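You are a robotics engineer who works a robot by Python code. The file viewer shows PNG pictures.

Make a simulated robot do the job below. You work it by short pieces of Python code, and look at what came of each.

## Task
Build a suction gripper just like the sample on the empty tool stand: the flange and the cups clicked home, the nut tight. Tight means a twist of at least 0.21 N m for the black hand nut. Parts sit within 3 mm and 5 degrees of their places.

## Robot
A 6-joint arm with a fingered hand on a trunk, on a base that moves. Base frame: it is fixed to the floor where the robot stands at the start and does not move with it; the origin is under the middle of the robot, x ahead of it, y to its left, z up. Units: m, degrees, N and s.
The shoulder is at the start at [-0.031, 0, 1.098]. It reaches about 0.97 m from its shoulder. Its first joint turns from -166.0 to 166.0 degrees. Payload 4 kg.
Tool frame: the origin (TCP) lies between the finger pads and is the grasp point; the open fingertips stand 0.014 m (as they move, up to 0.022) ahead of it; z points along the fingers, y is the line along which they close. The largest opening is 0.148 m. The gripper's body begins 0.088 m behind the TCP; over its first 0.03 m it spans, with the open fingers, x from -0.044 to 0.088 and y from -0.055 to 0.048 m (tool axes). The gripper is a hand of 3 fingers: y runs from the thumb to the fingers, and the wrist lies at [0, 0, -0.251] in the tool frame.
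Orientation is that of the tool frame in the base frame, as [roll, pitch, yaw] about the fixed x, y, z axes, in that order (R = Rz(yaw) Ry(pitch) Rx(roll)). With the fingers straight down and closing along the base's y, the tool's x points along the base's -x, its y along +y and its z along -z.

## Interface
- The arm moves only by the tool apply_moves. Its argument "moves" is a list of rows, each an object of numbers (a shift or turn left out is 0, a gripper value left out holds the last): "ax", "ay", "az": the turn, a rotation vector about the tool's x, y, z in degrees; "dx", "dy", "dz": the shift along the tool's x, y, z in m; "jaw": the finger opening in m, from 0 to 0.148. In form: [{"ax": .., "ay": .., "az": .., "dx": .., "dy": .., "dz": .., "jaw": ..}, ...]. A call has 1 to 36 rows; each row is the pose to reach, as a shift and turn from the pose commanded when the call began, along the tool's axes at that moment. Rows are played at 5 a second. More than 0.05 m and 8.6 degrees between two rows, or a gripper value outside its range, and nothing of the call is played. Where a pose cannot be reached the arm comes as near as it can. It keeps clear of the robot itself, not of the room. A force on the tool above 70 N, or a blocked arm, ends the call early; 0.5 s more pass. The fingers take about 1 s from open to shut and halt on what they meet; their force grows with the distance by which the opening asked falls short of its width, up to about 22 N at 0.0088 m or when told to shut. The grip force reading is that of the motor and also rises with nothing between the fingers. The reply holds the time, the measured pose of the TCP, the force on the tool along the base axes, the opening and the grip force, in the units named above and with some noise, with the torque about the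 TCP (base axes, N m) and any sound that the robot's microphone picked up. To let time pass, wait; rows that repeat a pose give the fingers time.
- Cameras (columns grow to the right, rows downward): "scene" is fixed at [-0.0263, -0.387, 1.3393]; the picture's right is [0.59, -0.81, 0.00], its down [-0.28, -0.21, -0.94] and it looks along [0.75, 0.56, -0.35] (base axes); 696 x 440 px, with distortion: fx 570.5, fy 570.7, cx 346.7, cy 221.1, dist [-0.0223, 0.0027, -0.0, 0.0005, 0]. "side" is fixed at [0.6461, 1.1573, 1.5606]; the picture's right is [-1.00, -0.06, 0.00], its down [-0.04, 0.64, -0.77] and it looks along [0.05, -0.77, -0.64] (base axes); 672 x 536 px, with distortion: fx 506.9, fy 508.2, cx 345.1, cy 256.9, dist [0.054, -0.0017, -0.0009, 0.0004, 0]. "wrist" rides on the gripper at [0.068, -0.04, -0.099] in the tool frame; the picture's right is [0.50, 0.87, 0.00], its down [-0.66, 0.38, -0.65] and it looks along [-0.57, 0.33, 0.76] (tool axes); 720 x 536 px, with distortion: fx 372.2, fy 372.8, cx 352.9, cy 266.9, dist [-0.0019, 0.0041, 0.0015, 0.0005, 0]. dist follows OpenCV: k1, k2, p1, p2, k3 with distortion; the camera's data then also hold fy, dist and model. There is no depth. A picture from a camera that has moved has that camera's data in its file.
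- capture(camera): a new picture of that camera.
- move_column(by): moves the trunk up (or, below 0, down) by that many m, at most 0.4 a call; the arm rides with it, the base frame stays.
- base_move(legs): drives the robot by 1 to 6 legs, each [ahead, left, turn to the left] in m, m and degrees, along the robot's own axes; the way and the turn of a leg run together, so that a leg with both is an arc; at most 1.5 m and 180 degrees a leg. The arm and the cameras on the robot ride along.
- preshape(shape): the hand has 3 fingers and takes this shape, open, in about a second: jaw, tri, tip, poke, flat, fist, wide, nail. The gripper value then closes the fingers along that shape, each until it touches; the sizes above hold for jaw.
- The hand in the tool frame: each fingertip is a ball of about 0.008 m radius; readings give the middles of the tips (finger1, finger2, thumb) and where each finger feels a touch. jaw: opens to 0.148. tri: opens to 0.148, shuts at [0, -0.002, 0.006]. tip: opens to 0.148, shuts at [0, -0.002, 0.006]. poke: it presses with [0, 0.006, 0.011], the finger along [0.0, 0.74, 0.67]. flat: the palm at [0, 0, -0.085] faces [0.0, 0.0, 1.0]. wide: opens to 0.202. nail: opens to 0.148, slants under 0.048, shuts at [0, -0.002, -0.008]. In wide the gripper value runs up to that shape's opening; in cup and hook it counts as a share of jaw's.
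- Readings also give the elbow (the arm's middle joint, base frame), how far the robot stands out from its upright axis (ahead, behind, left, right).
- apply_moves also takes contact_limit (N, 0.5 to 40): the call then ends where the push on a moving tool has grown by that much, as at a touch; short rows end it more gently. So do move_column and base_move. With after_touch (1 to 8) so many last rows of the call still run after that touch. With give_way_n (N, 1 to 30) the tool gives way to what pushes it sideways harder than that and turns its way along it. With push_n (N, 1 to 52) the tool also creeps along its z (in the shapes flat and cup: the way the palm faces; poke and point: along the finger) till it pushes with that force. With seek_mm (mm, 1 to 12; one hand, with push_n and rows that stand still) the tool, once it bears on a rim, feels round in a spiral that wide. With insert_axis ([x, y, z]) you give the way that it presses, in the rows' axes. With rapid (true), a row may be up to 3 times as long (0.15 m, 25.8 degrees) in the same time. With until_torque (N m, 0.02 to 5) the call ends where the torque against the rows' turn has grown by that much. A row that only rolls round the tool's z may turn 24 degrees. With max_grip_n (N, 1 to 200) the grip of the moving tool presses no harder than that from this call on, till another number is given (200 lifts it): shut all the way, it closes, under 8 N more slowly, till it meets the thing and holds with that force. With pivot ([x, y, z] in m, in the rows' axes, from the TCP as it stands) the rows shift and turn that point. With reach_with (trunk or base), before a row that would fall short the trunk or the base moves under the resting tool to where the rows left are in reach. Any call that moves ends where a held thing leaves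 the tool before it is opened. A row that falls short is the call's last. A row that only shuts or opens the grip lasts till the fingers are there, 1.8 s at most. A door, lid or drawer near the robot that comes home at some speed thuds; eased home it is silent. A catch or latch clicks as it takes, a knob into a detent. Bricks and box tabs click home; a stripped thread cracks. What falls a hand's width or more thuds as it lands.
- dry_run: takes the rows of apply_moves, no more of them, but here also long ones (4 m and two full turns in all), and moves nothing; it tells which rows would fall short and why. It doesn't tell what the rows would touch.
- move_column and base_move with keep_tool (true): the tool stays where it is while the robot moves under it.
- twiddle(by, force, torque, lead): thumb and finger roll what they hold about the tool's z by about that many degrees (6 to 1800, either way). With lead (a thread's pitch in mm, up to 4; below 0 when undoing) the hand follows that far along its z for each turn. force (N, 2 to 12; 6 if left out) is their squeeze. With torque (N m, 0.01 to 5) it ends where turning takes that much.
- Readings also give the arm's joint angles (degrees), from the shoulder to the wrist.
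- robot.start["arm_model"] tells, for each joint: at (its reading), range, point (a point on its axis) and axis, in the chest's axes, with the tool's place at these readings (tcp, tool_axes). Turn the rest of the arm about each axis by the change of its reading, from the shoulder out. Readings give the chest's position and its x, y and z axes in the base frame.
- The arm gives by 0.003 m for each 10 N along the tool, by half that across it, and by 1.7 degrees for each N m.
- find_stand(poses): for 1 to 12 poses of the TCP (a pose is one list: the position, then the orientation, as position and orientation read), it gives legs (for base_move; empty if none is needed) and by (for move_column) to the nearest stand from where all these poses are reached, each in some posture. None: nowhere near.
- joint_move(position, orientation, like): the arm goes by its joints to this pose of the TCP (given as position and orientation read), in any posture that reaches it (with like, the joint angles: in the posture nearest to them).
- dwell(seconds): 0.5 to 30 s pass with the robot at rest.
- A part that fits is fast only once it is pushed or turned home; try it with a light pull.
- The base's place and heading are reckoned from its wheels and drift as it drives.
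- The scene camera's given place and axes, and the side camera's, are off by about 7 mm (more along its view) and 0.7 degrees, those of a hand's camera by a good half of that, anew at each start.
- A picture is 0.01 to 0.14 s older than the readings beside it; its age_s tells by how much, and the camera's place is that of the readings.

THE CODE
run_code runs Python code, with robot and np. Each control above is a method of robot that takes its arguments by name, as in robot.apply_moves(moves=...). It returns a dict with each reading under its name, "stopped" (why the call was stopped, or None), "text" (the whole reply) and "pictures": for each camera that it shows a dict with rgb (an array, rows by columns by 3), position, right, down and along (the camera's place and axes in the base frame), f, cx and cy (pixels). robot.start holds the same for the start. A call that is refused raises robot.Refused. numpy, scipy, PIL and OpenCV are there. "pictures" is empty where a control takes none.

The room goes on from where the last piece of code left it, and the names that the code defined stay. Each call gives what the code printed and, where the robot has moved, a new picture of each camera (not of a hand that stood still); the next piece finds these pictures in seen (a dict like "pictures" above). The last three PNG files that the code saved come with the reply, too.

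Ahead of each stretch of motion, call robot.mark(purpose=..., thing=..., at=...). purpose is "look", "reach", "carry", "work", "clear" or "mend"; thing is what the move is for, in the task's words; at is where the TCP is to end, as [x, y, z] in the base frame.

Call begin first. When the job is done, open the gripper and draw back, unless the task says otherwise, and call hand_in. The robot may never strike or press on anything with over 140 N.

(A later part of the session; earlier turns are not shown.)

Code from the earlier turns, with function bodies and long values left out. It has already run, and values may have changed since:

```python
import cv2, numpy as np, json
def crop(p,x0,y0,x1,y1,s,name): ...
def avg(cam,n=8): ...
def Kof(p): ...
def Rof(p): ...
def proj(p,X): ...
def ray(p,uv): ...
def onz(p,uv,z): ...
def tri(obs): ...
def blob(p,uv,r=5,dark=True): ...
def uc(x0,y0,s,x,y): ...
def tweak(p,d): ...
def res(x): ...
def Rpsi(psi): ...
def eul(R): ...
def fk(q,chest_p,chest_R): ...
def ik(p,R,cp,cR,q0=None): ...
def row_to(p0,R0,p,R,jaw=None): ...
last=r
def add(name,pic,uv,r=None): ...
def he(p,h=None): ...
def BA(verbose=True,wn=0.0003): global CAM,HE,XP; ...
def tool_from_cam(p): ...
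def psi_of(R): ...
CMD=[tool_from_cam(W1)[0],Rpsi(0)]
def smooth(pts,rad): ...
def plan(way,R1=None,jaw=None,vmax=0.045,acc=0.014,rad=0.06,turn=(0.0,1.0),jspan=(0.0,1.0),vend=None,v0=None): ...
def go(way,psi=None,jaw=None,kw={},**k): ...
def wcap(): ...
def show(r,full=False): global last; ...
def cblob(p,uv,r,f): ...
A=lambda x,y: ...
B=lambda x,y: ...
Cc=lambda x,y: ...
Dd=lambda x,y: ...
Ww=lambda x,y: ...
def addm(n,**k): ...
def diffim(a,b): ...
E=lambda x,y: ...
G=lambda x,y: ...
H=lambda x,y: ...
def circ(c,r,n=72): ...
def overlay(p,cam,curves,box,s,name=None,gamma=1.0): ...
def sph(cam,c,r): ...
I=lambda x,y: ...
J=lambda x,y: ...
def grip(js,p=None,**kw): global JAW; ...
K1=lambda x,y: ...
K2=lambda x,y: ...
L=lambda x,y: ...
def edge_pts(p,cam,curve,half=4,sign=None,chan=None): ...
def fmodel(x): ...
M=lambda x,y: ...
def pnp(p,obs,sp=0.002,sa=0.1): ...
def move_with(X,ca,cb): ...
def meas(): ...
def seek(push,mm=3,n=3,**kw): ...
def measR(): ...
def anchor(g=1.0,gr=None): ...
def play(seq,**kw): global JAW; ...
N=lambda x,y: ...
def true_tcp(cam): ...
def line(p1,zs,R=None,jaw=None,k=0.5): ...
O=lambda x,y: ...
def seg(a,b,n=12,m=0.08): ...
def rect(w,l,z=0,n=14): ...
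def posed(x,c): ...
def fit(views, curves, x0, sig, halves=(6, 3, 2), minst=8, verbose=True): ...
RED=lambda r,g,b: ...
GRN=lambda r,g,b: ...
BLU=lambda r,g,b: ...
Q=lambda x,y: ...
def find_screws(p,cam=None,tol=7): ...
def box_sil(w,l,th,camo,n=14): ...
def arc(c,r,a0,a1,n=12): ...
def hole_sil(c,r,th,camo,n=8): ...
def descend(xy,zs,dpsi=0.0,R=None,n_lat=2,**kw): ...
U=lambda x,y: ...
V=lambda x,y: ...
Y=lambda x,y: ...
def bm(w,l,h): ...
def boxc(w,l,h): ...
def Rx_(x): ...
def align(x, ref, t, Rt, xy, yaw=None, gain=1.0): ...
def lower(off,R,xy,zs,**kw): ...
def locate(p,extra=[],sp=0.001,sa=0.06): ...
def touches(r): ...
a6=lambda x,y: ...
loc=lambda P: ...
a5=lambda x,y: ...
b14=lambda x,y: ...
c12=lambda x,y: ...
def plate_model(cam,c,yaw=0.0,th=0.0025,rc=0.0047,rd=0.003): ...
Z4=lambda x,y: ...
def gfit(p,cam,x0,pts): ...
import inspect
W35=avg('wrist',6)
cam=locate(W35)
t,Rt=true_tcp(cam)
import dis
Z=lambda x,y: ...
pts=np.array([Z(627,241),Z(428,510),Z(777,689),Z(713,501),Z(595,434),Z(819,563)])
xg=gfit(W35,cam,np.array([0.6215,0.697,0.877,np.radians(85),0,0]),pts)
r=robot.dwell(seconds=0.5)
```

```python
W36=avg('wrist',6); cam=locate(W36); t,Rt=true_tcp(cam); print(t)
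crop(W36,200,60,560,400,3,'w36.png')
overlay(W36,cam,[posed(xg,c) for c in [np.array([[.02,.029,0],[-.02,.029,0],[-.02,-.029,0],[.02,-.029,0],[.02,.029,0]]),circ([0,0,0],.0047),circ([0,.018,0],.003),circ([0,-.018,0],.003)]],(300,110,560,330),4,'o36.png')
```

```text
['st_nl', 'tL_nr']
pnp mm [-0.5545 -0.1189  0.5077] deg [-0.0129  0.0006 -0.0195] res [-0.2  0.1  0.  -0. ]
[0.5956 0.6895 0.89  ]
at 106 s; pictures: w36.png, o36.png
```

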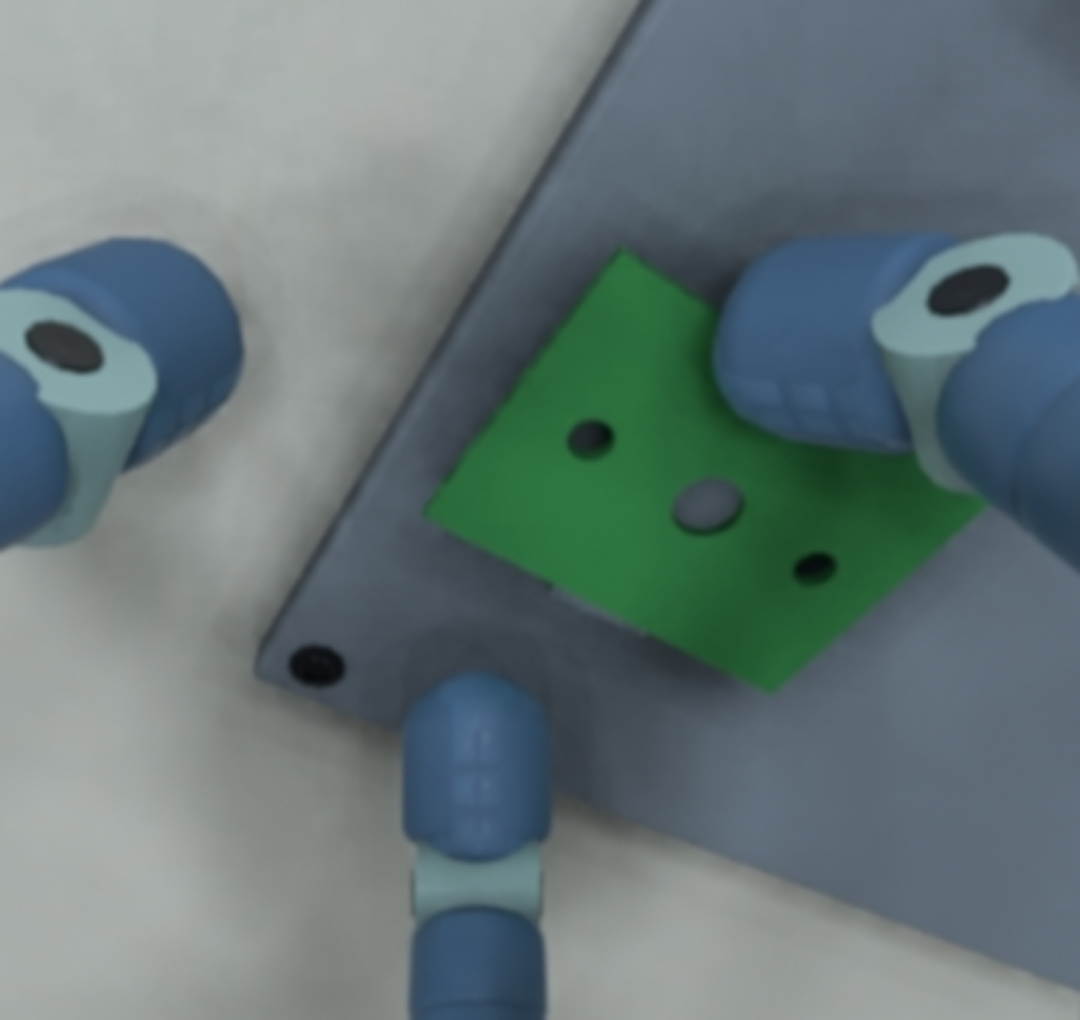

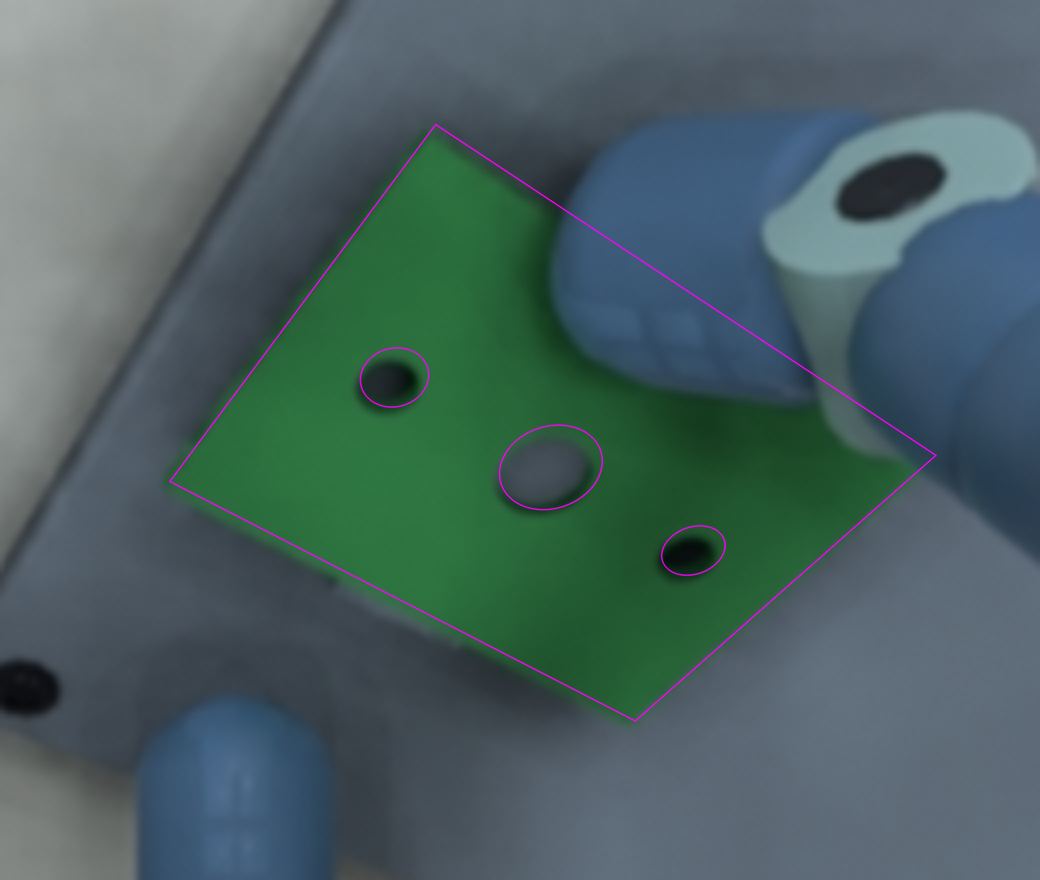

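```python
CMD[0]=t.copy(); CMD[1]=Rt.copy()
R0=CMD[1].copy(); p0=CMD[0].copy()
robot.mark(purpose='mend',thing='green plate',at=list(p0+[0,-0.003,-0.003]))
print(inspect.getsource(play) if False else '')
dis.dis(descend) if False else None
seq=plan([p0+[0,-0.003,-0.001],p0+[0,-0.003,-0.003]],R1=R0,vmax=0.002)
print(len(seq),seq[0])
```

```text
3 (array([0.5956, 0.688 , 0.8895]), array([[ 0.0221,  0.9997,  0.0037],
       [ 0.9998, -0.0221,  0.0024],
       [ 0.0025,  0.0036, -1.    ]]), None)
at 106 s; pictures: none, as the robot has not moved
```

```python
r=play(seq)
print(r['text'][:420]); 
W=avg('wrist',5); cam=locate(W); t,Rt=true_tcp(cam); print(t)
crop(W,200,60,560,400,3,'w.png')
```

```text
clock=106.6 position=[0.5944, 0.6863, 0.8872] orientation=[179.9, 0.0, 88.8] force=[0.8, -0.1, -0.3] moment=[0.02, 0.02, 0.0] gripper_width=0.0595 finger_force=0.1 fingertips=[[0.033, 0.0186, 0.0061], [-0.0332, 0.0189, 0.006], [-0.0001, -0.0389, 0.0057]] 
   > touch: [[0.0298, 0.0192, 0.0114], -, -]
   cam-tcp [0.596  0.6856 0.8868] psi -91.25 zaxis [ 0.0028  0.0028 -1.    ] cmd [0.5956 0.6865 0.887 ] -91.27
clock: 106.6
position: [0.5944, 0.6863, 0.8872]
orientation: [179.9, 0.0, 88.8]
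force: [0.8, -0.1, -0.3]
moment: [0.02, 0.02, 0.0]
gripper_width: 0.0595
finger_force: 0.1
shape: jaw
fingertips: [[0.033, 0.0186, 0.0061], [-0.0332, 0.0189, 0.006], [-0.0001, -0.0389, 0.0057]]
touch: [[0.0298, 0.0192, 0.0114], -, -]
joint angles: [-45.9, 29.5, 0.0, 104.6, -10.0, 40.0, 54.4]
elbow: [0.4434, 0.4896, 1.379]
joints allow a t
['st_nl', 'tL_nr']
pnp mm [-0.603   0.4852  0.2089] deg [-0.0128  0.0001 -0.01  ] res [-0.1  0.1  0.  -0.1]
[0.5955 0.6861 0.887 ]
at 107 s; pictures: scene, wrist, side, w.png
```

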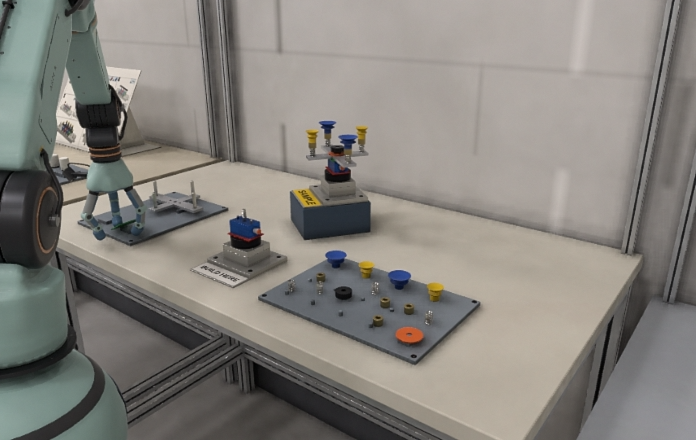

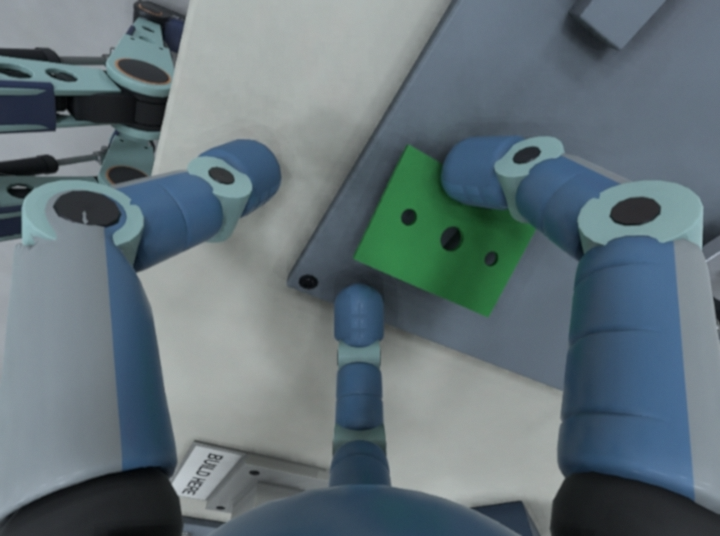

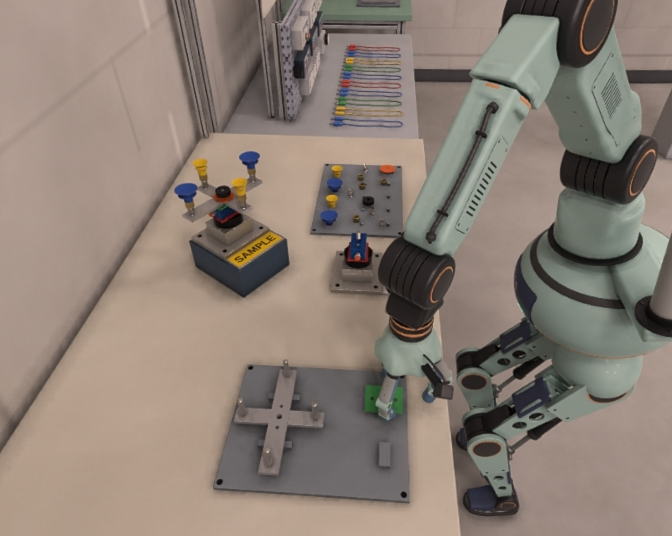

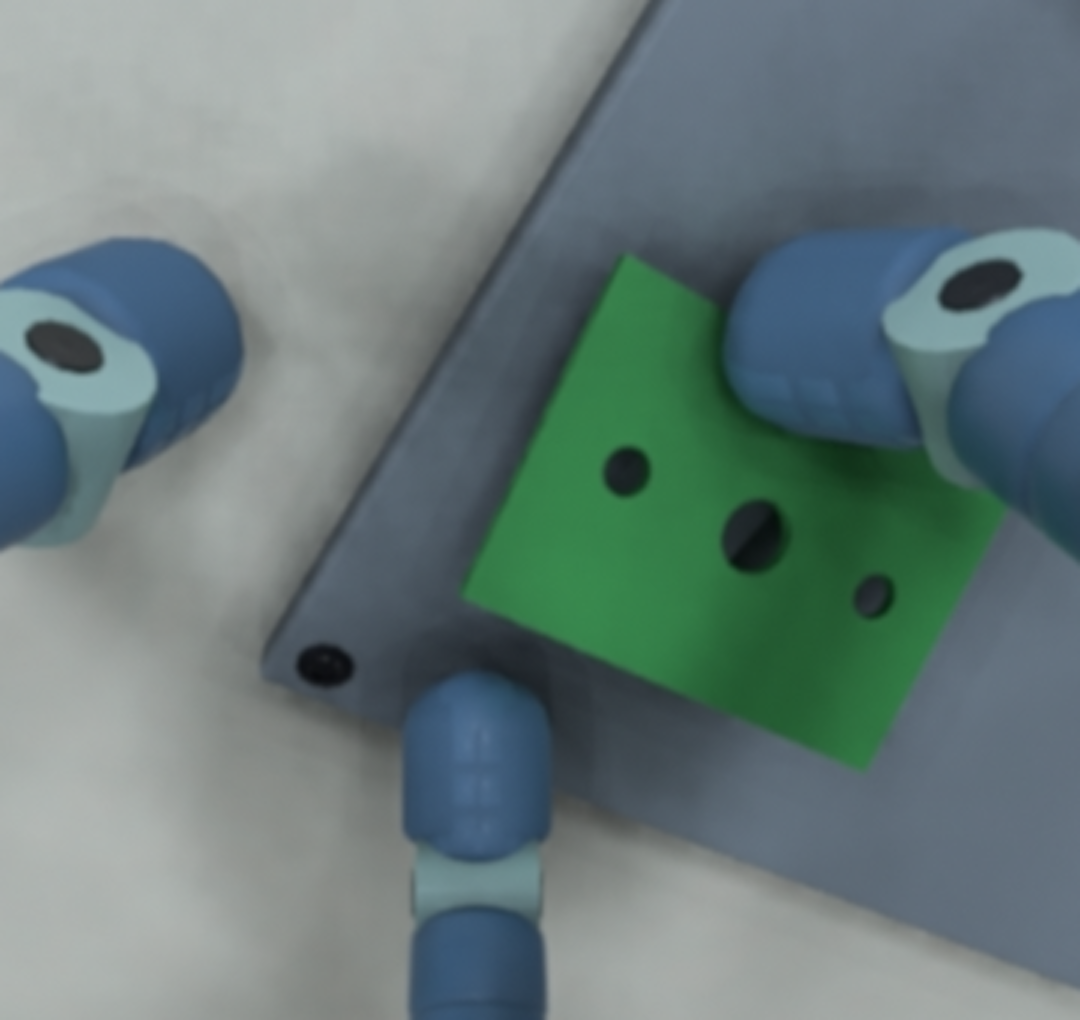

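```python
pts=np.array([Z(625,254),Z(461,596),Z(865,771),Z(755,536),Z(626,471),Z(874,596)])
xg=gfit(W,cam,xg,pts)
for q in [(0.02,0.029,0),(-0.02,0.029,0),(-0.02,-0.029,0),(0.02,-0.029,0)]: print(posed(xg,np.array([q])))
```

```text
[0.6241 0.6985 0.884 ] [ 89.5304 -28.7303  -0.4145] [-0.1  0.   0.  -0.1 -0.2  0.1  0.1 -0.   0.   0.1  0.1 -0.2]
[[0.5953 0.7162 0.8741]]
[[0.5949 0.6811 0.8933]]
[[0.6529 0.6808 0.8939]]
[[0.6533 0.7159 0.8747]]
at 107 s; pictures: none, as the robot has not moved
```

```python
CMD[0]=t.copy(); p0=t.copy()
robot.mark(purpose='mend',thing='green plate',at=list(p0+[0,0.007,0]))
r=play(plan([p0+[0,0.007,0.0]],R1=R0,vmax=0.003))
W=avg('wrist',5); cam=locate(W); t,Rt=true_tcp(cam); print(t)
crop(W,200,60,560,400,3,'w.png')
```

```text
clock=107.7 position=[0.5951, 0.6932, 0.8872] orientation=[179.9, 0.1, 88.8] force=[0.1, -0.9, 0.0] moment=[0.0, 0.0, -0.05] gripper_width=0.059 finger_force=0.1 fingertips=[[0.032, 0.0183, 0.0061], [-0.0332, 0.0189, 0.006], [-0.0001, -0.0389, 0.0057]] 
   > touch: [[0.0288, 0.0176, 0.0127], -, -]
   cam-tcp [0.5951 0.6946 0.887 ] psi -91.25 zaxis [ 0.0014  0.0025 -1.    ] cmd [0.5955 0.6931 0.887 ] -91.27
['st_nl', 'st_nr', 'tL_nr']
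pnp mm [-0.1898 -0.7182  0.1026] deg [0.0008 0.003  0.0015] res [-0.1 -0.1  0.1  0.1 -0.   0.1]
[0.595  0.6938 0.8871]
at 108 s; pictures: scene, wrist, side, w.png
```

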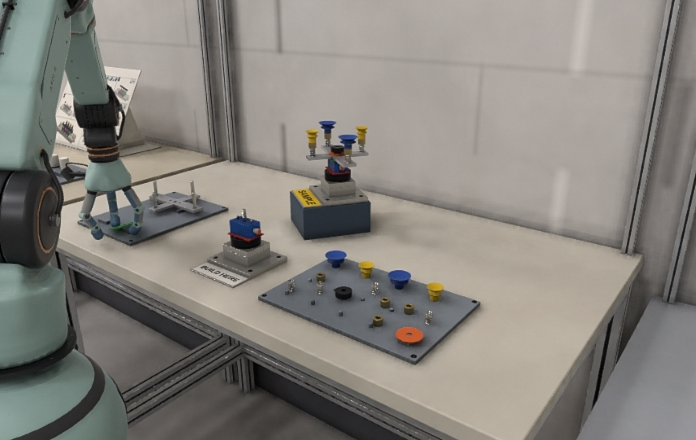

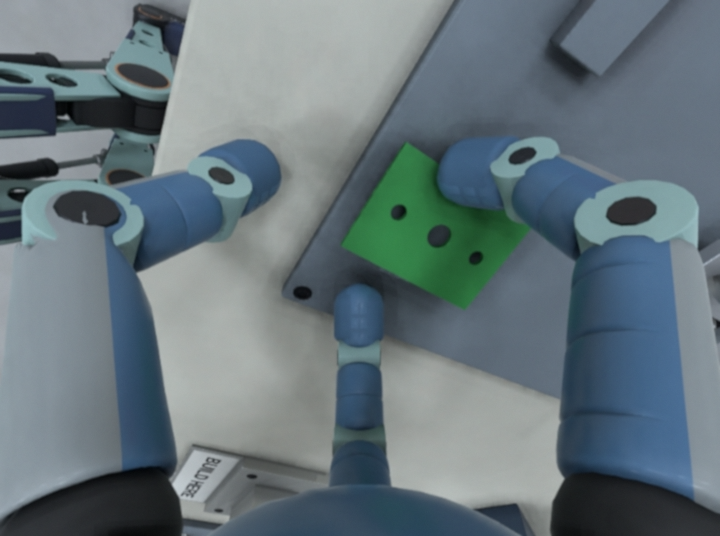

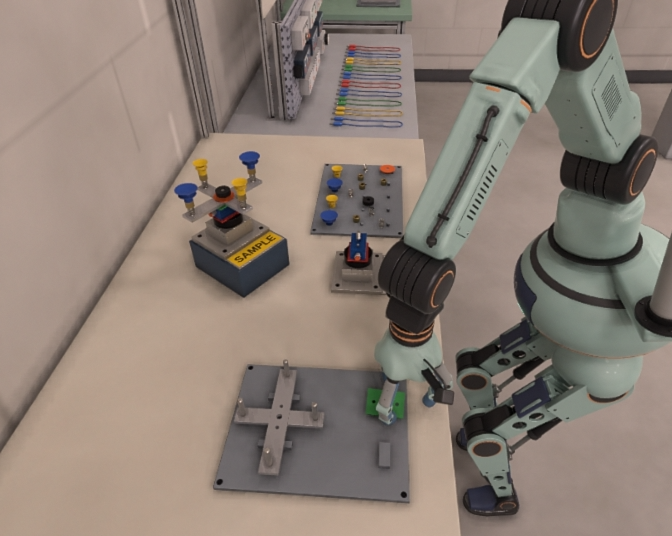

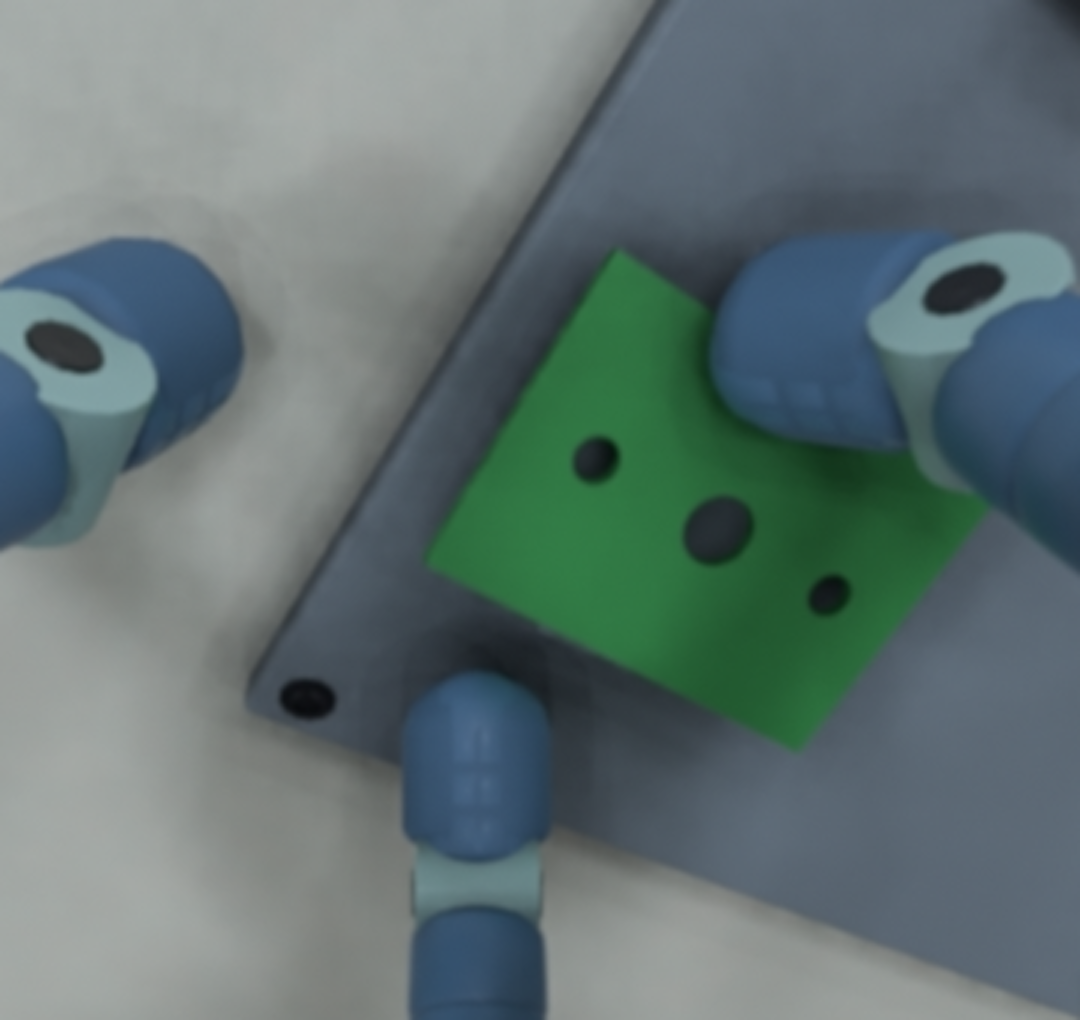

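```python
CMD[0]=t.copy(); p0=t.copy()
robot.mark(purpose='mend',thing='green plate',at=list(p0+[0,-0.006,0.007]))
r=play(plan([p0+[0,-0.006,0.002],p0+[0,-0.006,0.007]],R1=R0,vmax=0.003))
W=avg('wrist',5); cam=locate(W); t,Rt=true_tcp(cam); print(t)
crop(W,200,60,560,400,3,'w.png')
```

```text
clock=108.9 position=[0.5955, 0.6866, 0.8945] orientation=[179.9, 0.0, 88.8] force=[0.3, 0.8, 0.7] moment=[-0.01, 0.0, -0.01] gripper_width=0.0585 finger_force=0.0 fingertips=[[0.0331, 0.0188, 0.0071], [-0.0332, 0.0189, 0.006], [-0.0001, -0.0389, 0.0057]] 
   > touch: [[0.0301, 0.0186, 0.0132], -, -]
   cam-tcp [0.5958 0.687  0.8923] psi -91.25 zaxis [ 0.0029  0.0017 -1.    ] cmd [0.595  0.6878 0.8941] -91.27
['st_nl', 'tL_nr']
pnp mm [-0.173   0.1629  0.72  ] deg [-0.0184 -0.0034 -0.0087] res [-0.1  0.1  0.  -0.1]
[0.5956 0.6871 0.893 ]
at 109 s; pictures: scene, wrist, side, w.png
```

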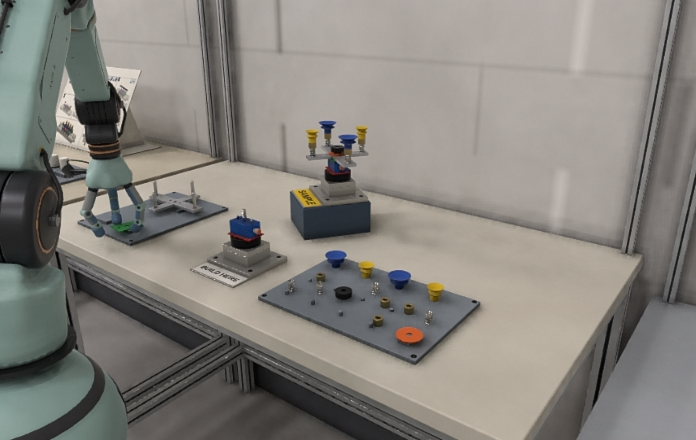

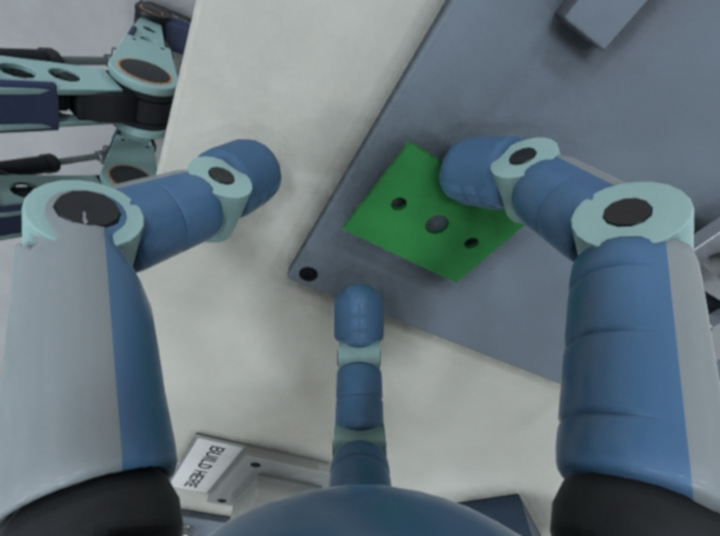

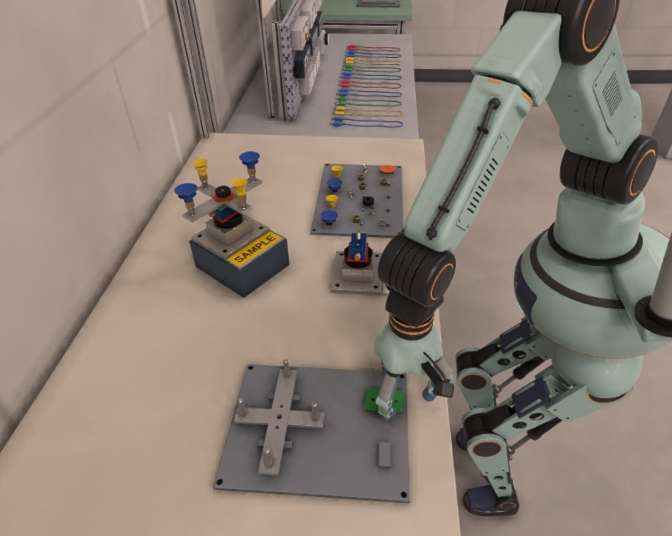

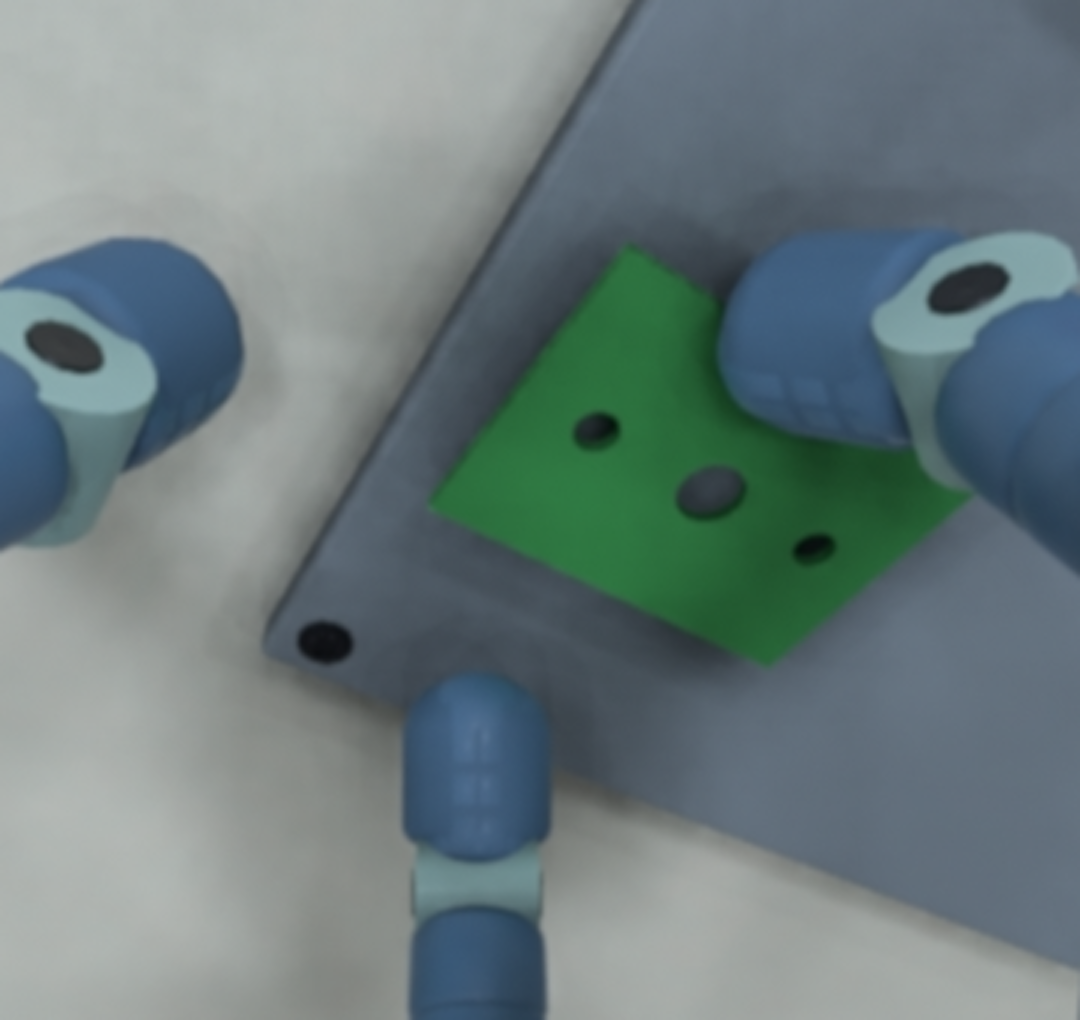

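```python
pts=np.array([Z(628,244),Z(429,506),Z(768,667),Z(711,492),Z(596,431),Z(814,548)])
xg=gfit(W,cam,xg,pts)
for q in [(0.02,0.029,0),(-0.02,0.029,0),(-0.02,-0.029,0),(0.02,-0.029,0)]: print(posed(xg,np.array([q])))
print(t+Rt@np.array([0.0331,0.0188,0.0071]), t+Rt@np.array([0.0301,0.0186,0.0132]))
C=avg('scene',8); crop(C,70,180,170,260,10,'c.png')
```

```text
[0.6227 0.6964 0.878 ] [86.1051  1.61    3.6276] [ 0.3  0.5 -0.3  0.2  0.3  0.3 -0.2 -0.2 -0.  -0.6 -0.1 -0.1]
[[0.5952 0.7183 0.8804]]
[[0.5924 0.6784 0.8794]]
[[0.6502 0.6745 0.8756]]
[[0.6529 0.7144 0.8766]]
[0.6152 0.7198 0.886 ] [0.6149 0.7168 0.8799]
at 109 s; pictures: c.png
```

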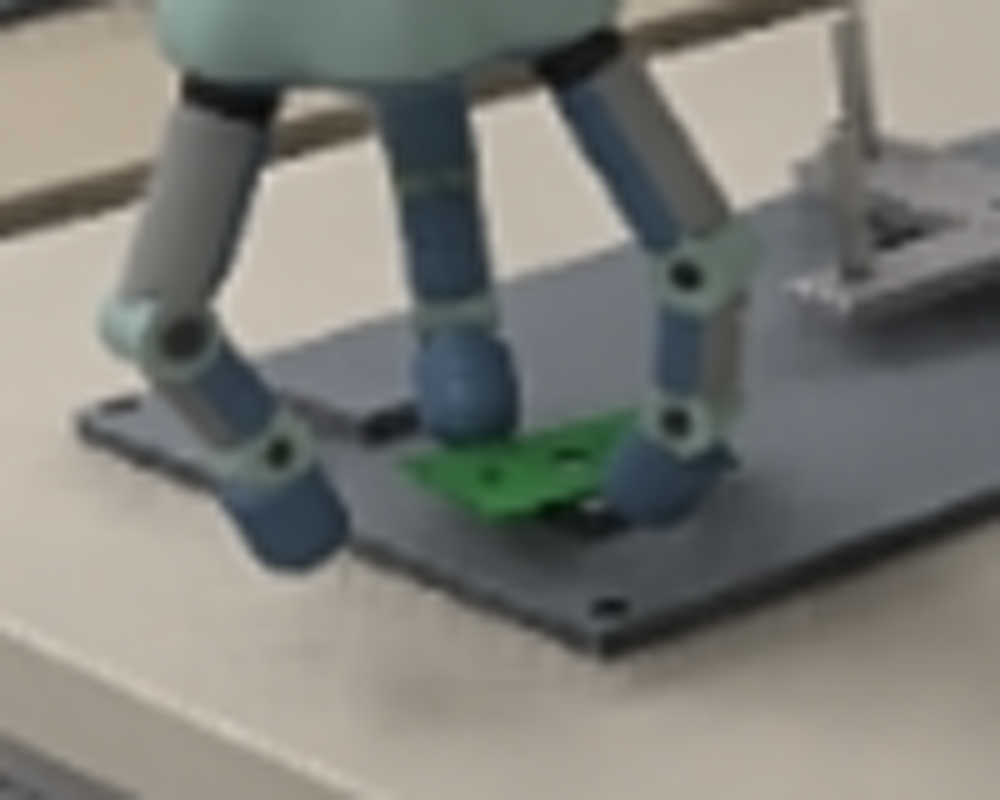

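```python
CMD[0]=t.copy(); p0=t.copy()
d1=np.array([np.cos(np.radians(58.75)),np.sin(np.radians(58.75)),0])
pe=p0+d1*0.019+[0.001,0,0.003]
robot.mark(purpose='mend',thing='green plate',at=list(pe))
seq=[(p0+[0,0,0.003],R0,None)]
for u in np.linspace(0,1,6)[1:]:
    seq.append((p0+(d1*0.019+[0.001,0,0])*u+[0,0,0.003],R0,0.06-0.038*u))
r=play(seq)
W=avg('wrist',5); cam=locate(W); t,Rt=true_tcp(cam); print(t)
crop(W,200,60,560,400,3,'w.png')
C=avg('scene',8); crop(C,70,180,170,260,10,'c.png')
```

```text
clock=110.6 position=[0.6053, 0.7031, 0.8995] orientation=[179.9, 0.1, 88.8] force=[-0.4, -0.1, -0.2] moment=[0.0, 0.01, 0.04] gripper_width=0.0384 finger_force=4.7 fingertips=[[0.0197, 0.0115, 0.0047], [-0.0204, 0.0109, 0.0037], [-0.0006, -0.0237, 0.0036]] 
   > touch: [[0.0152, 0.0098, 0.0097], -, -]
   cam-tcp [0.6059 0.7031 0.8964] psi -91.21 zaxis [ 0.0002  0.002  -1.    ] cmd [0.6065 0.7034 0.896 ] -91.27
['st_nl', 'st_fl', 'tL_nr']
pnp mm [-0.0724  0.575   0.4383] deg [-0.0222 -0.0076 -0.0257] res [-0.1  0.1 -0.1  0.1  0.2 -0.1]
[0.6058 0.7036 0.8968]
at 111 s; pictures: scene, wrist, side, w.png, c.png
```

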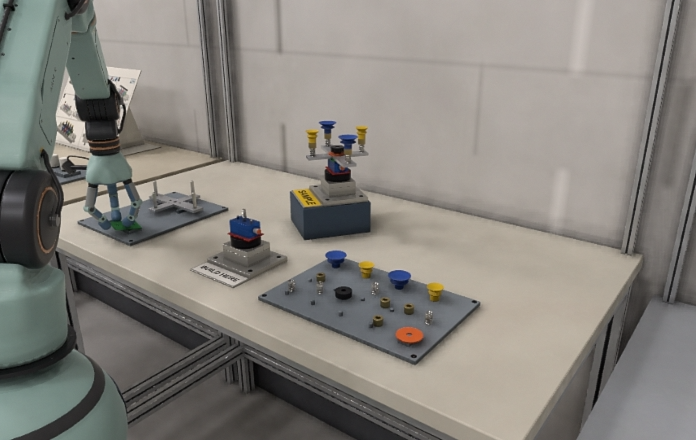

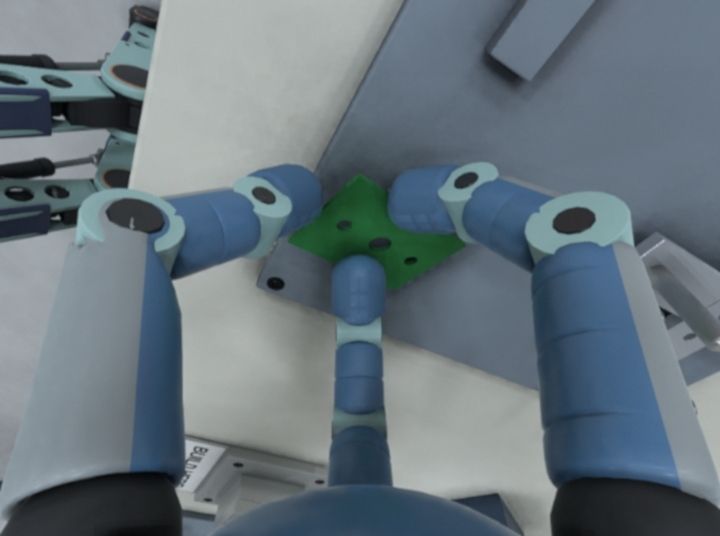

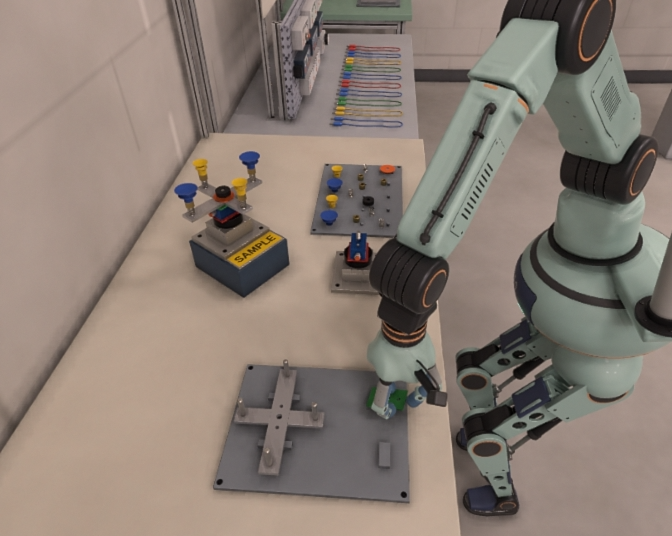

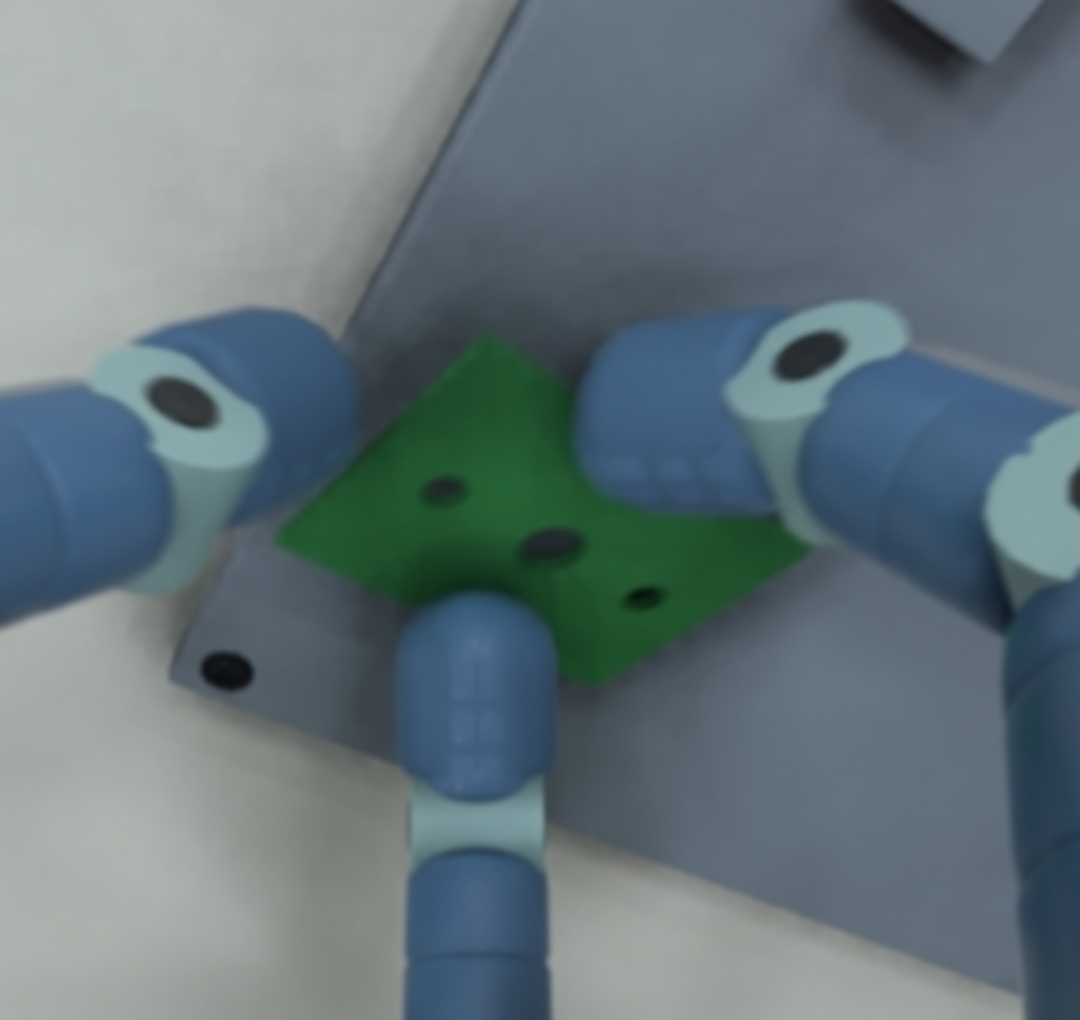

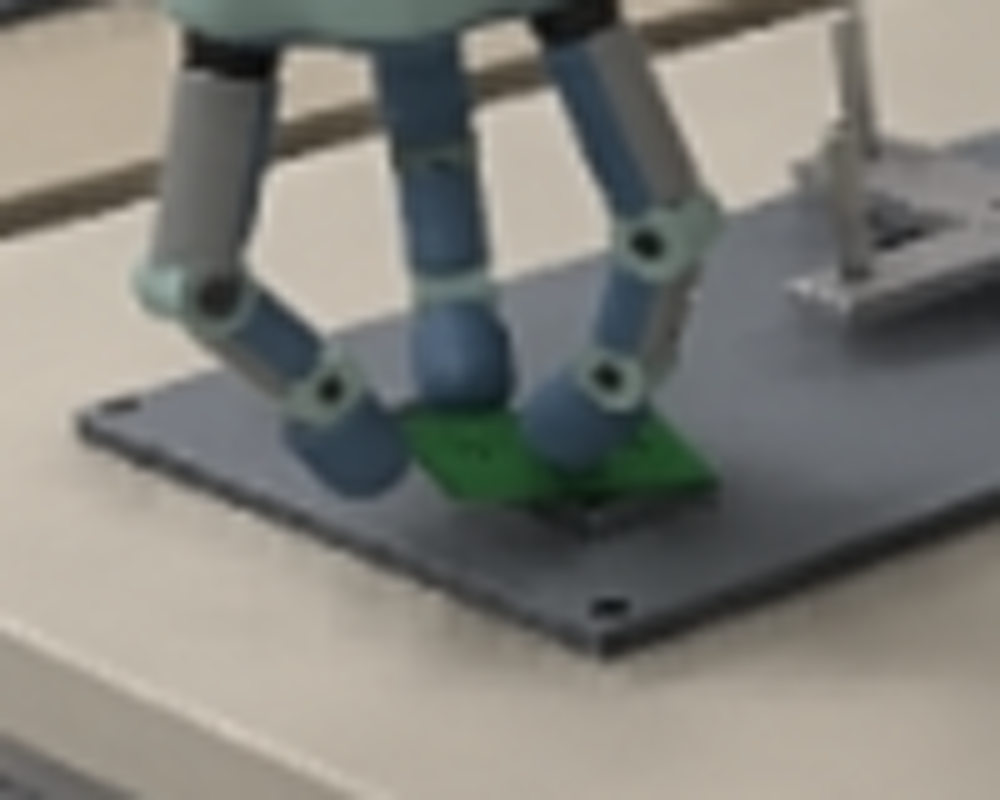

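```python
pts=np.array([Z(487,332),Z(274,541),Z(592,690),Z(551,548),Z(443,491),Z(644,598)])
xg=gfit(W,cam,xg,pts)
for q in [(0.02,0.029,0),(-0.02,0.029,0),(-0.02,-0.029,0),(0.02,-0.029,0)]: print(posed(xg,np.array([q])))
for f in r['fingertips']: print(t+Rt@np.array(f))
print(t+Rt@np.array([0.0152,0.0098,0.0097]))
print(r['text'])
```

```text
[0.6194 0.6966 0.8828] [78.1396  7.9945  9.4344] [ 0.2  0.7 -0.4  0.3  0.4  0.4 -0.2 -0.4  0.3 -1.1 -0.2  0. ]
[[0.5957 0.7216 0.8903]]
[[0.5872 0.6827 0.8863]]
[[0.643  0.6716 0.8753]]
[[0.6516 0.7104 0.8794]]
[0.6177 0.723  0.8922]
[0.6163 0.6829 0.8931]
[0.5821 0.7035 0.8932]
[0.6159 0.7186 0.8872]
clock: 110.6
position: [0.6053, 0.7031, 0.8995]
orientation: [179.9, 0.1, 88.8]
force: [-0.4, -0.1, -0.2]
moment: [0.0, 0.01, 0.04]
gripper_width: 0.0384
finger_force: 4.7
shape: jaw
fingertips: [[0.0197, 0.0115, 0.0047], [-0.0204, 0.0109, 0.0037], [-0.0006, -0.0237, 0.0036]]
touch: [[0.0152, 0.0098, 0.0097], -, -]
joint angles: [-46.6, 30.8, 0.0, 99.9, -9.4, 43.4, 54.3]
elbow: [0.4409, 0.4927, 1.373]
joints allow a turn about the tool's z of: [110.0, -220.0]
trunk travel left (down, up): [-0.25, 0.067]
robot x, y, heading: [0.2729, 0.336, 0.1]
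stands out: [0.391, 0.293, 0.467, 0.26]
chest position: [0.2123, 0.3311, 1.1036]
chest axes: [[0.988, -0.0003, -0.1541], [0.0003, 1.0, 0.0], [0.1541, -0.0001, 0.988]]
at 111 s; pictures: none, as the robot has not moved
```

```python
CMD[0]=t.copy(); p0=t.copy()
robot.mark(purpose='mend',thing='green plate',at=[p0[0]+0.002,p0[1],0.887])
r=play([(np.array([p0[0]+0.002*min(1,(i+1)/2),p0[1],z]),R0,None) for i,z in enumerate([0.8945,0.892,0.890,0.8885,0.887])],contact_limit=3.5)
W=avg('wrist',5); cam=locate(W); t,Rt=true_tcp(cam); print(t)
crop(W,200,60,560,400,3,'w.png')
```

```text
clock=113.0 position=[0.6084, 0.7019, 0.891] orientation=[179.9, 0.1, 88.8] force=[0.6, -0.2, 1.7] moment=[-0.08, -0.01, 0.0] gripper_width=0.026 finger_force=3.5 fingertips=[[0.014, 0.0087, 0.0039], [-0.0142, 0.0075, 0.0048], [-0.0001, -0.0177, 0.0037]] 
   > touch: [-, [-0.0132, 0.0064, 0.0139], -]
   > stopped in row 5: the force on the tool changed by as much as was asked; the commanded pose now lies on the row's line, as far along as the tool got
   STOPPED stopped in row 5: the force on the tool changed by as much as was asked; the commanded pose now lies on the row's line, as far along as the tool got
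   cam-tcp [0.6078 0.7033 0.8903] psi -91.26 zaxis [ 0.0032  0.0006 -1.    ] cmd [0.6078 0.7036 0.8906] -91.27
['st_nl', 'tL_nr']
pnp mm [ 0.8527 -0.3838 -0.1205] deg [ 0.0107 -0.0021 -0.0035] res [-0.1 -0.1  0.1  0.1]
[0.6087 0.7029 0.8902]
at 113 s; pictures: scene, wrist, side, w.png
```

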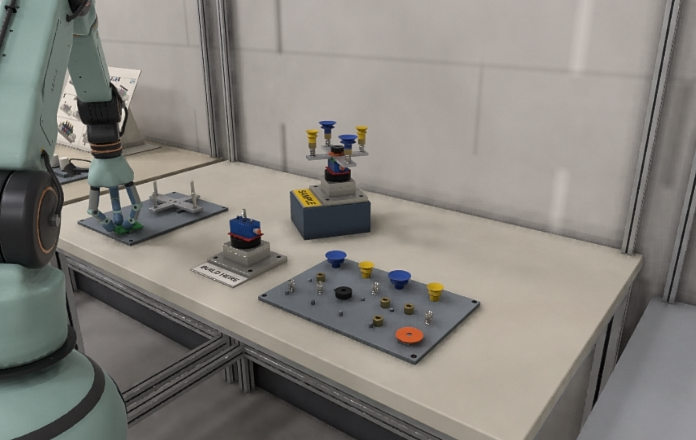

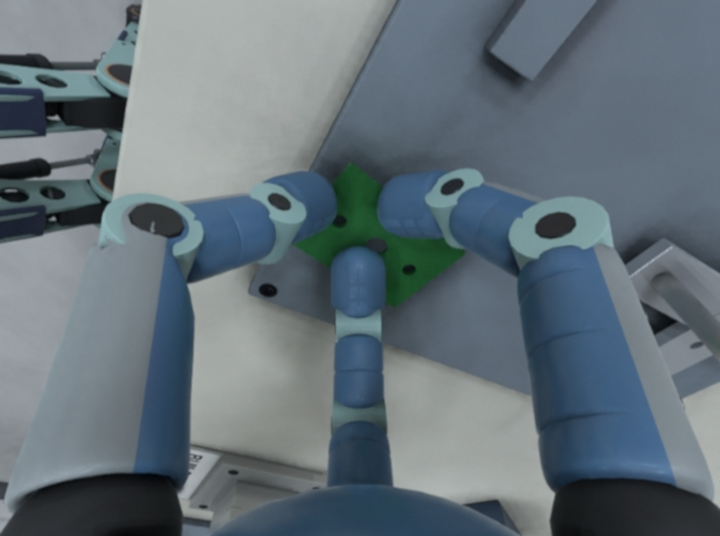

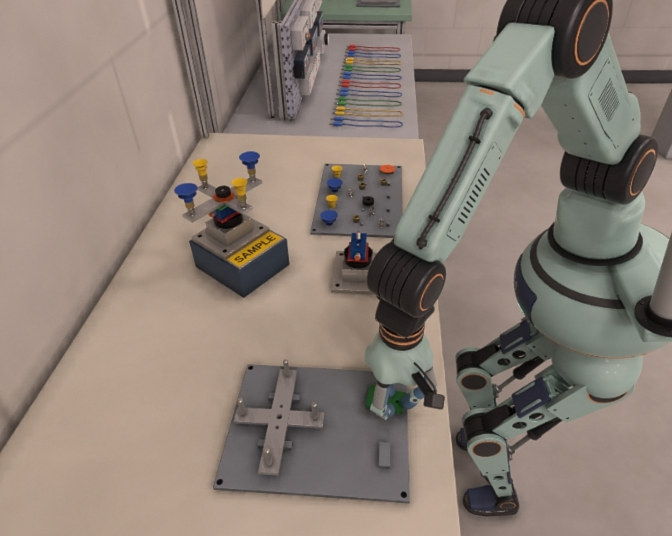

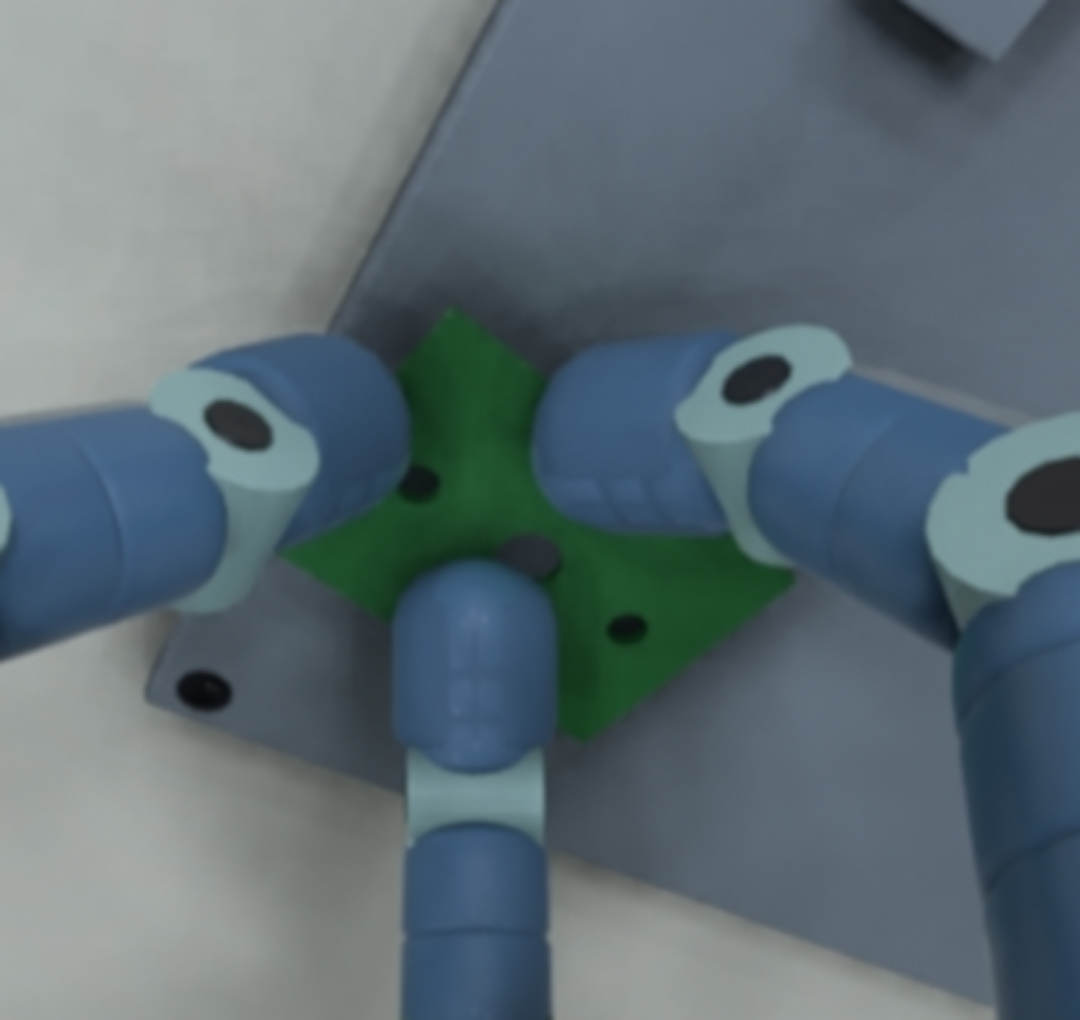

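```python
pts=np.array([Z(452,307),Z(277,552),Z(584,744),Z(527,558),Z(417,484),Z(627,629)])
xg=gfit(W,cam,xg,pts)
for q in [(0.02,0.029,0),(-0.02,0.029,0),(-0.02,-0.029,0),(0.02,-0.029,0)]: print(posed(xg,np.array([q])))
CMD[0]=t.copy(); p0=t.copy()
robot.mark(purpose='mend',thing='green plate',at=[p0[0],p0[1],0.899])
r=play([(np.array([p0[0],p0[1],0.8935]),R0,None),(np.array([p0[0],p0[1],0.897]),R0,None),(np.array([p0[0]+0.002,p0[1]-0.002,0.899]),R0,0.04),(np.array([p0[0]+0.004,p0[1]-0.004,0.899]),R0,0.06)])
W=avg('wrist',5); cam=locate(W); t,Rt=true_tcp(cam); print(t)
crop(W,200,60,560,400,3,'w.png')
```

```text
[0.6237 0.6886 0.8691] [80.0976 -9.8631 -1.9872] [-0.1  2.1 -2.6 -1.4  1.4  1.6  0.3 -0.5  2.2  0.  -1.1 -2. ]
[[0.5986 0.7129 0.864 ]]
[[0.5916 0.674  0.8705]]
[[0.6487 0.6644 0.8742]]
[[0.6557 0.7032 0.8677]]
clock=114.3 position=[0.6118, 0.6977, 0.9] orientation=[179.9, 0.0, 88.8] force=[-0.3, 0.0, -0.2] moment=[0.0, 0.03, -0.02] gripper_width=0.0646 finger_force=0.0 fingertips=[[0.0319, 0.0193, 0.0062], [-0.0423, 0.0244, 0.0046], [-0.0003, -0.0385, 0.0061]] 
   > touch: [-, [-0.0431, 0.0251, 0.0141], -]
   cam-tcp [0.6129 0.6984 0.8986] psi -91.15 zaxis [ 0.0015  0.0012 -1.    ] cmd [0.6127 0.6989 0.899 ] -91.27
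['st_nl', 'st_fl', 'tL_nr']
pnp mm [-0.4828 -0.1253  0.176 ] deg [-0.0082  0.0024 -0.0392] res [-0.3  0.  -0.1 -0.   0.1  0. ]
[0.6125 0.6982 0.8986]
at 114 s; pictures: scene, wrist, side, w.png
```

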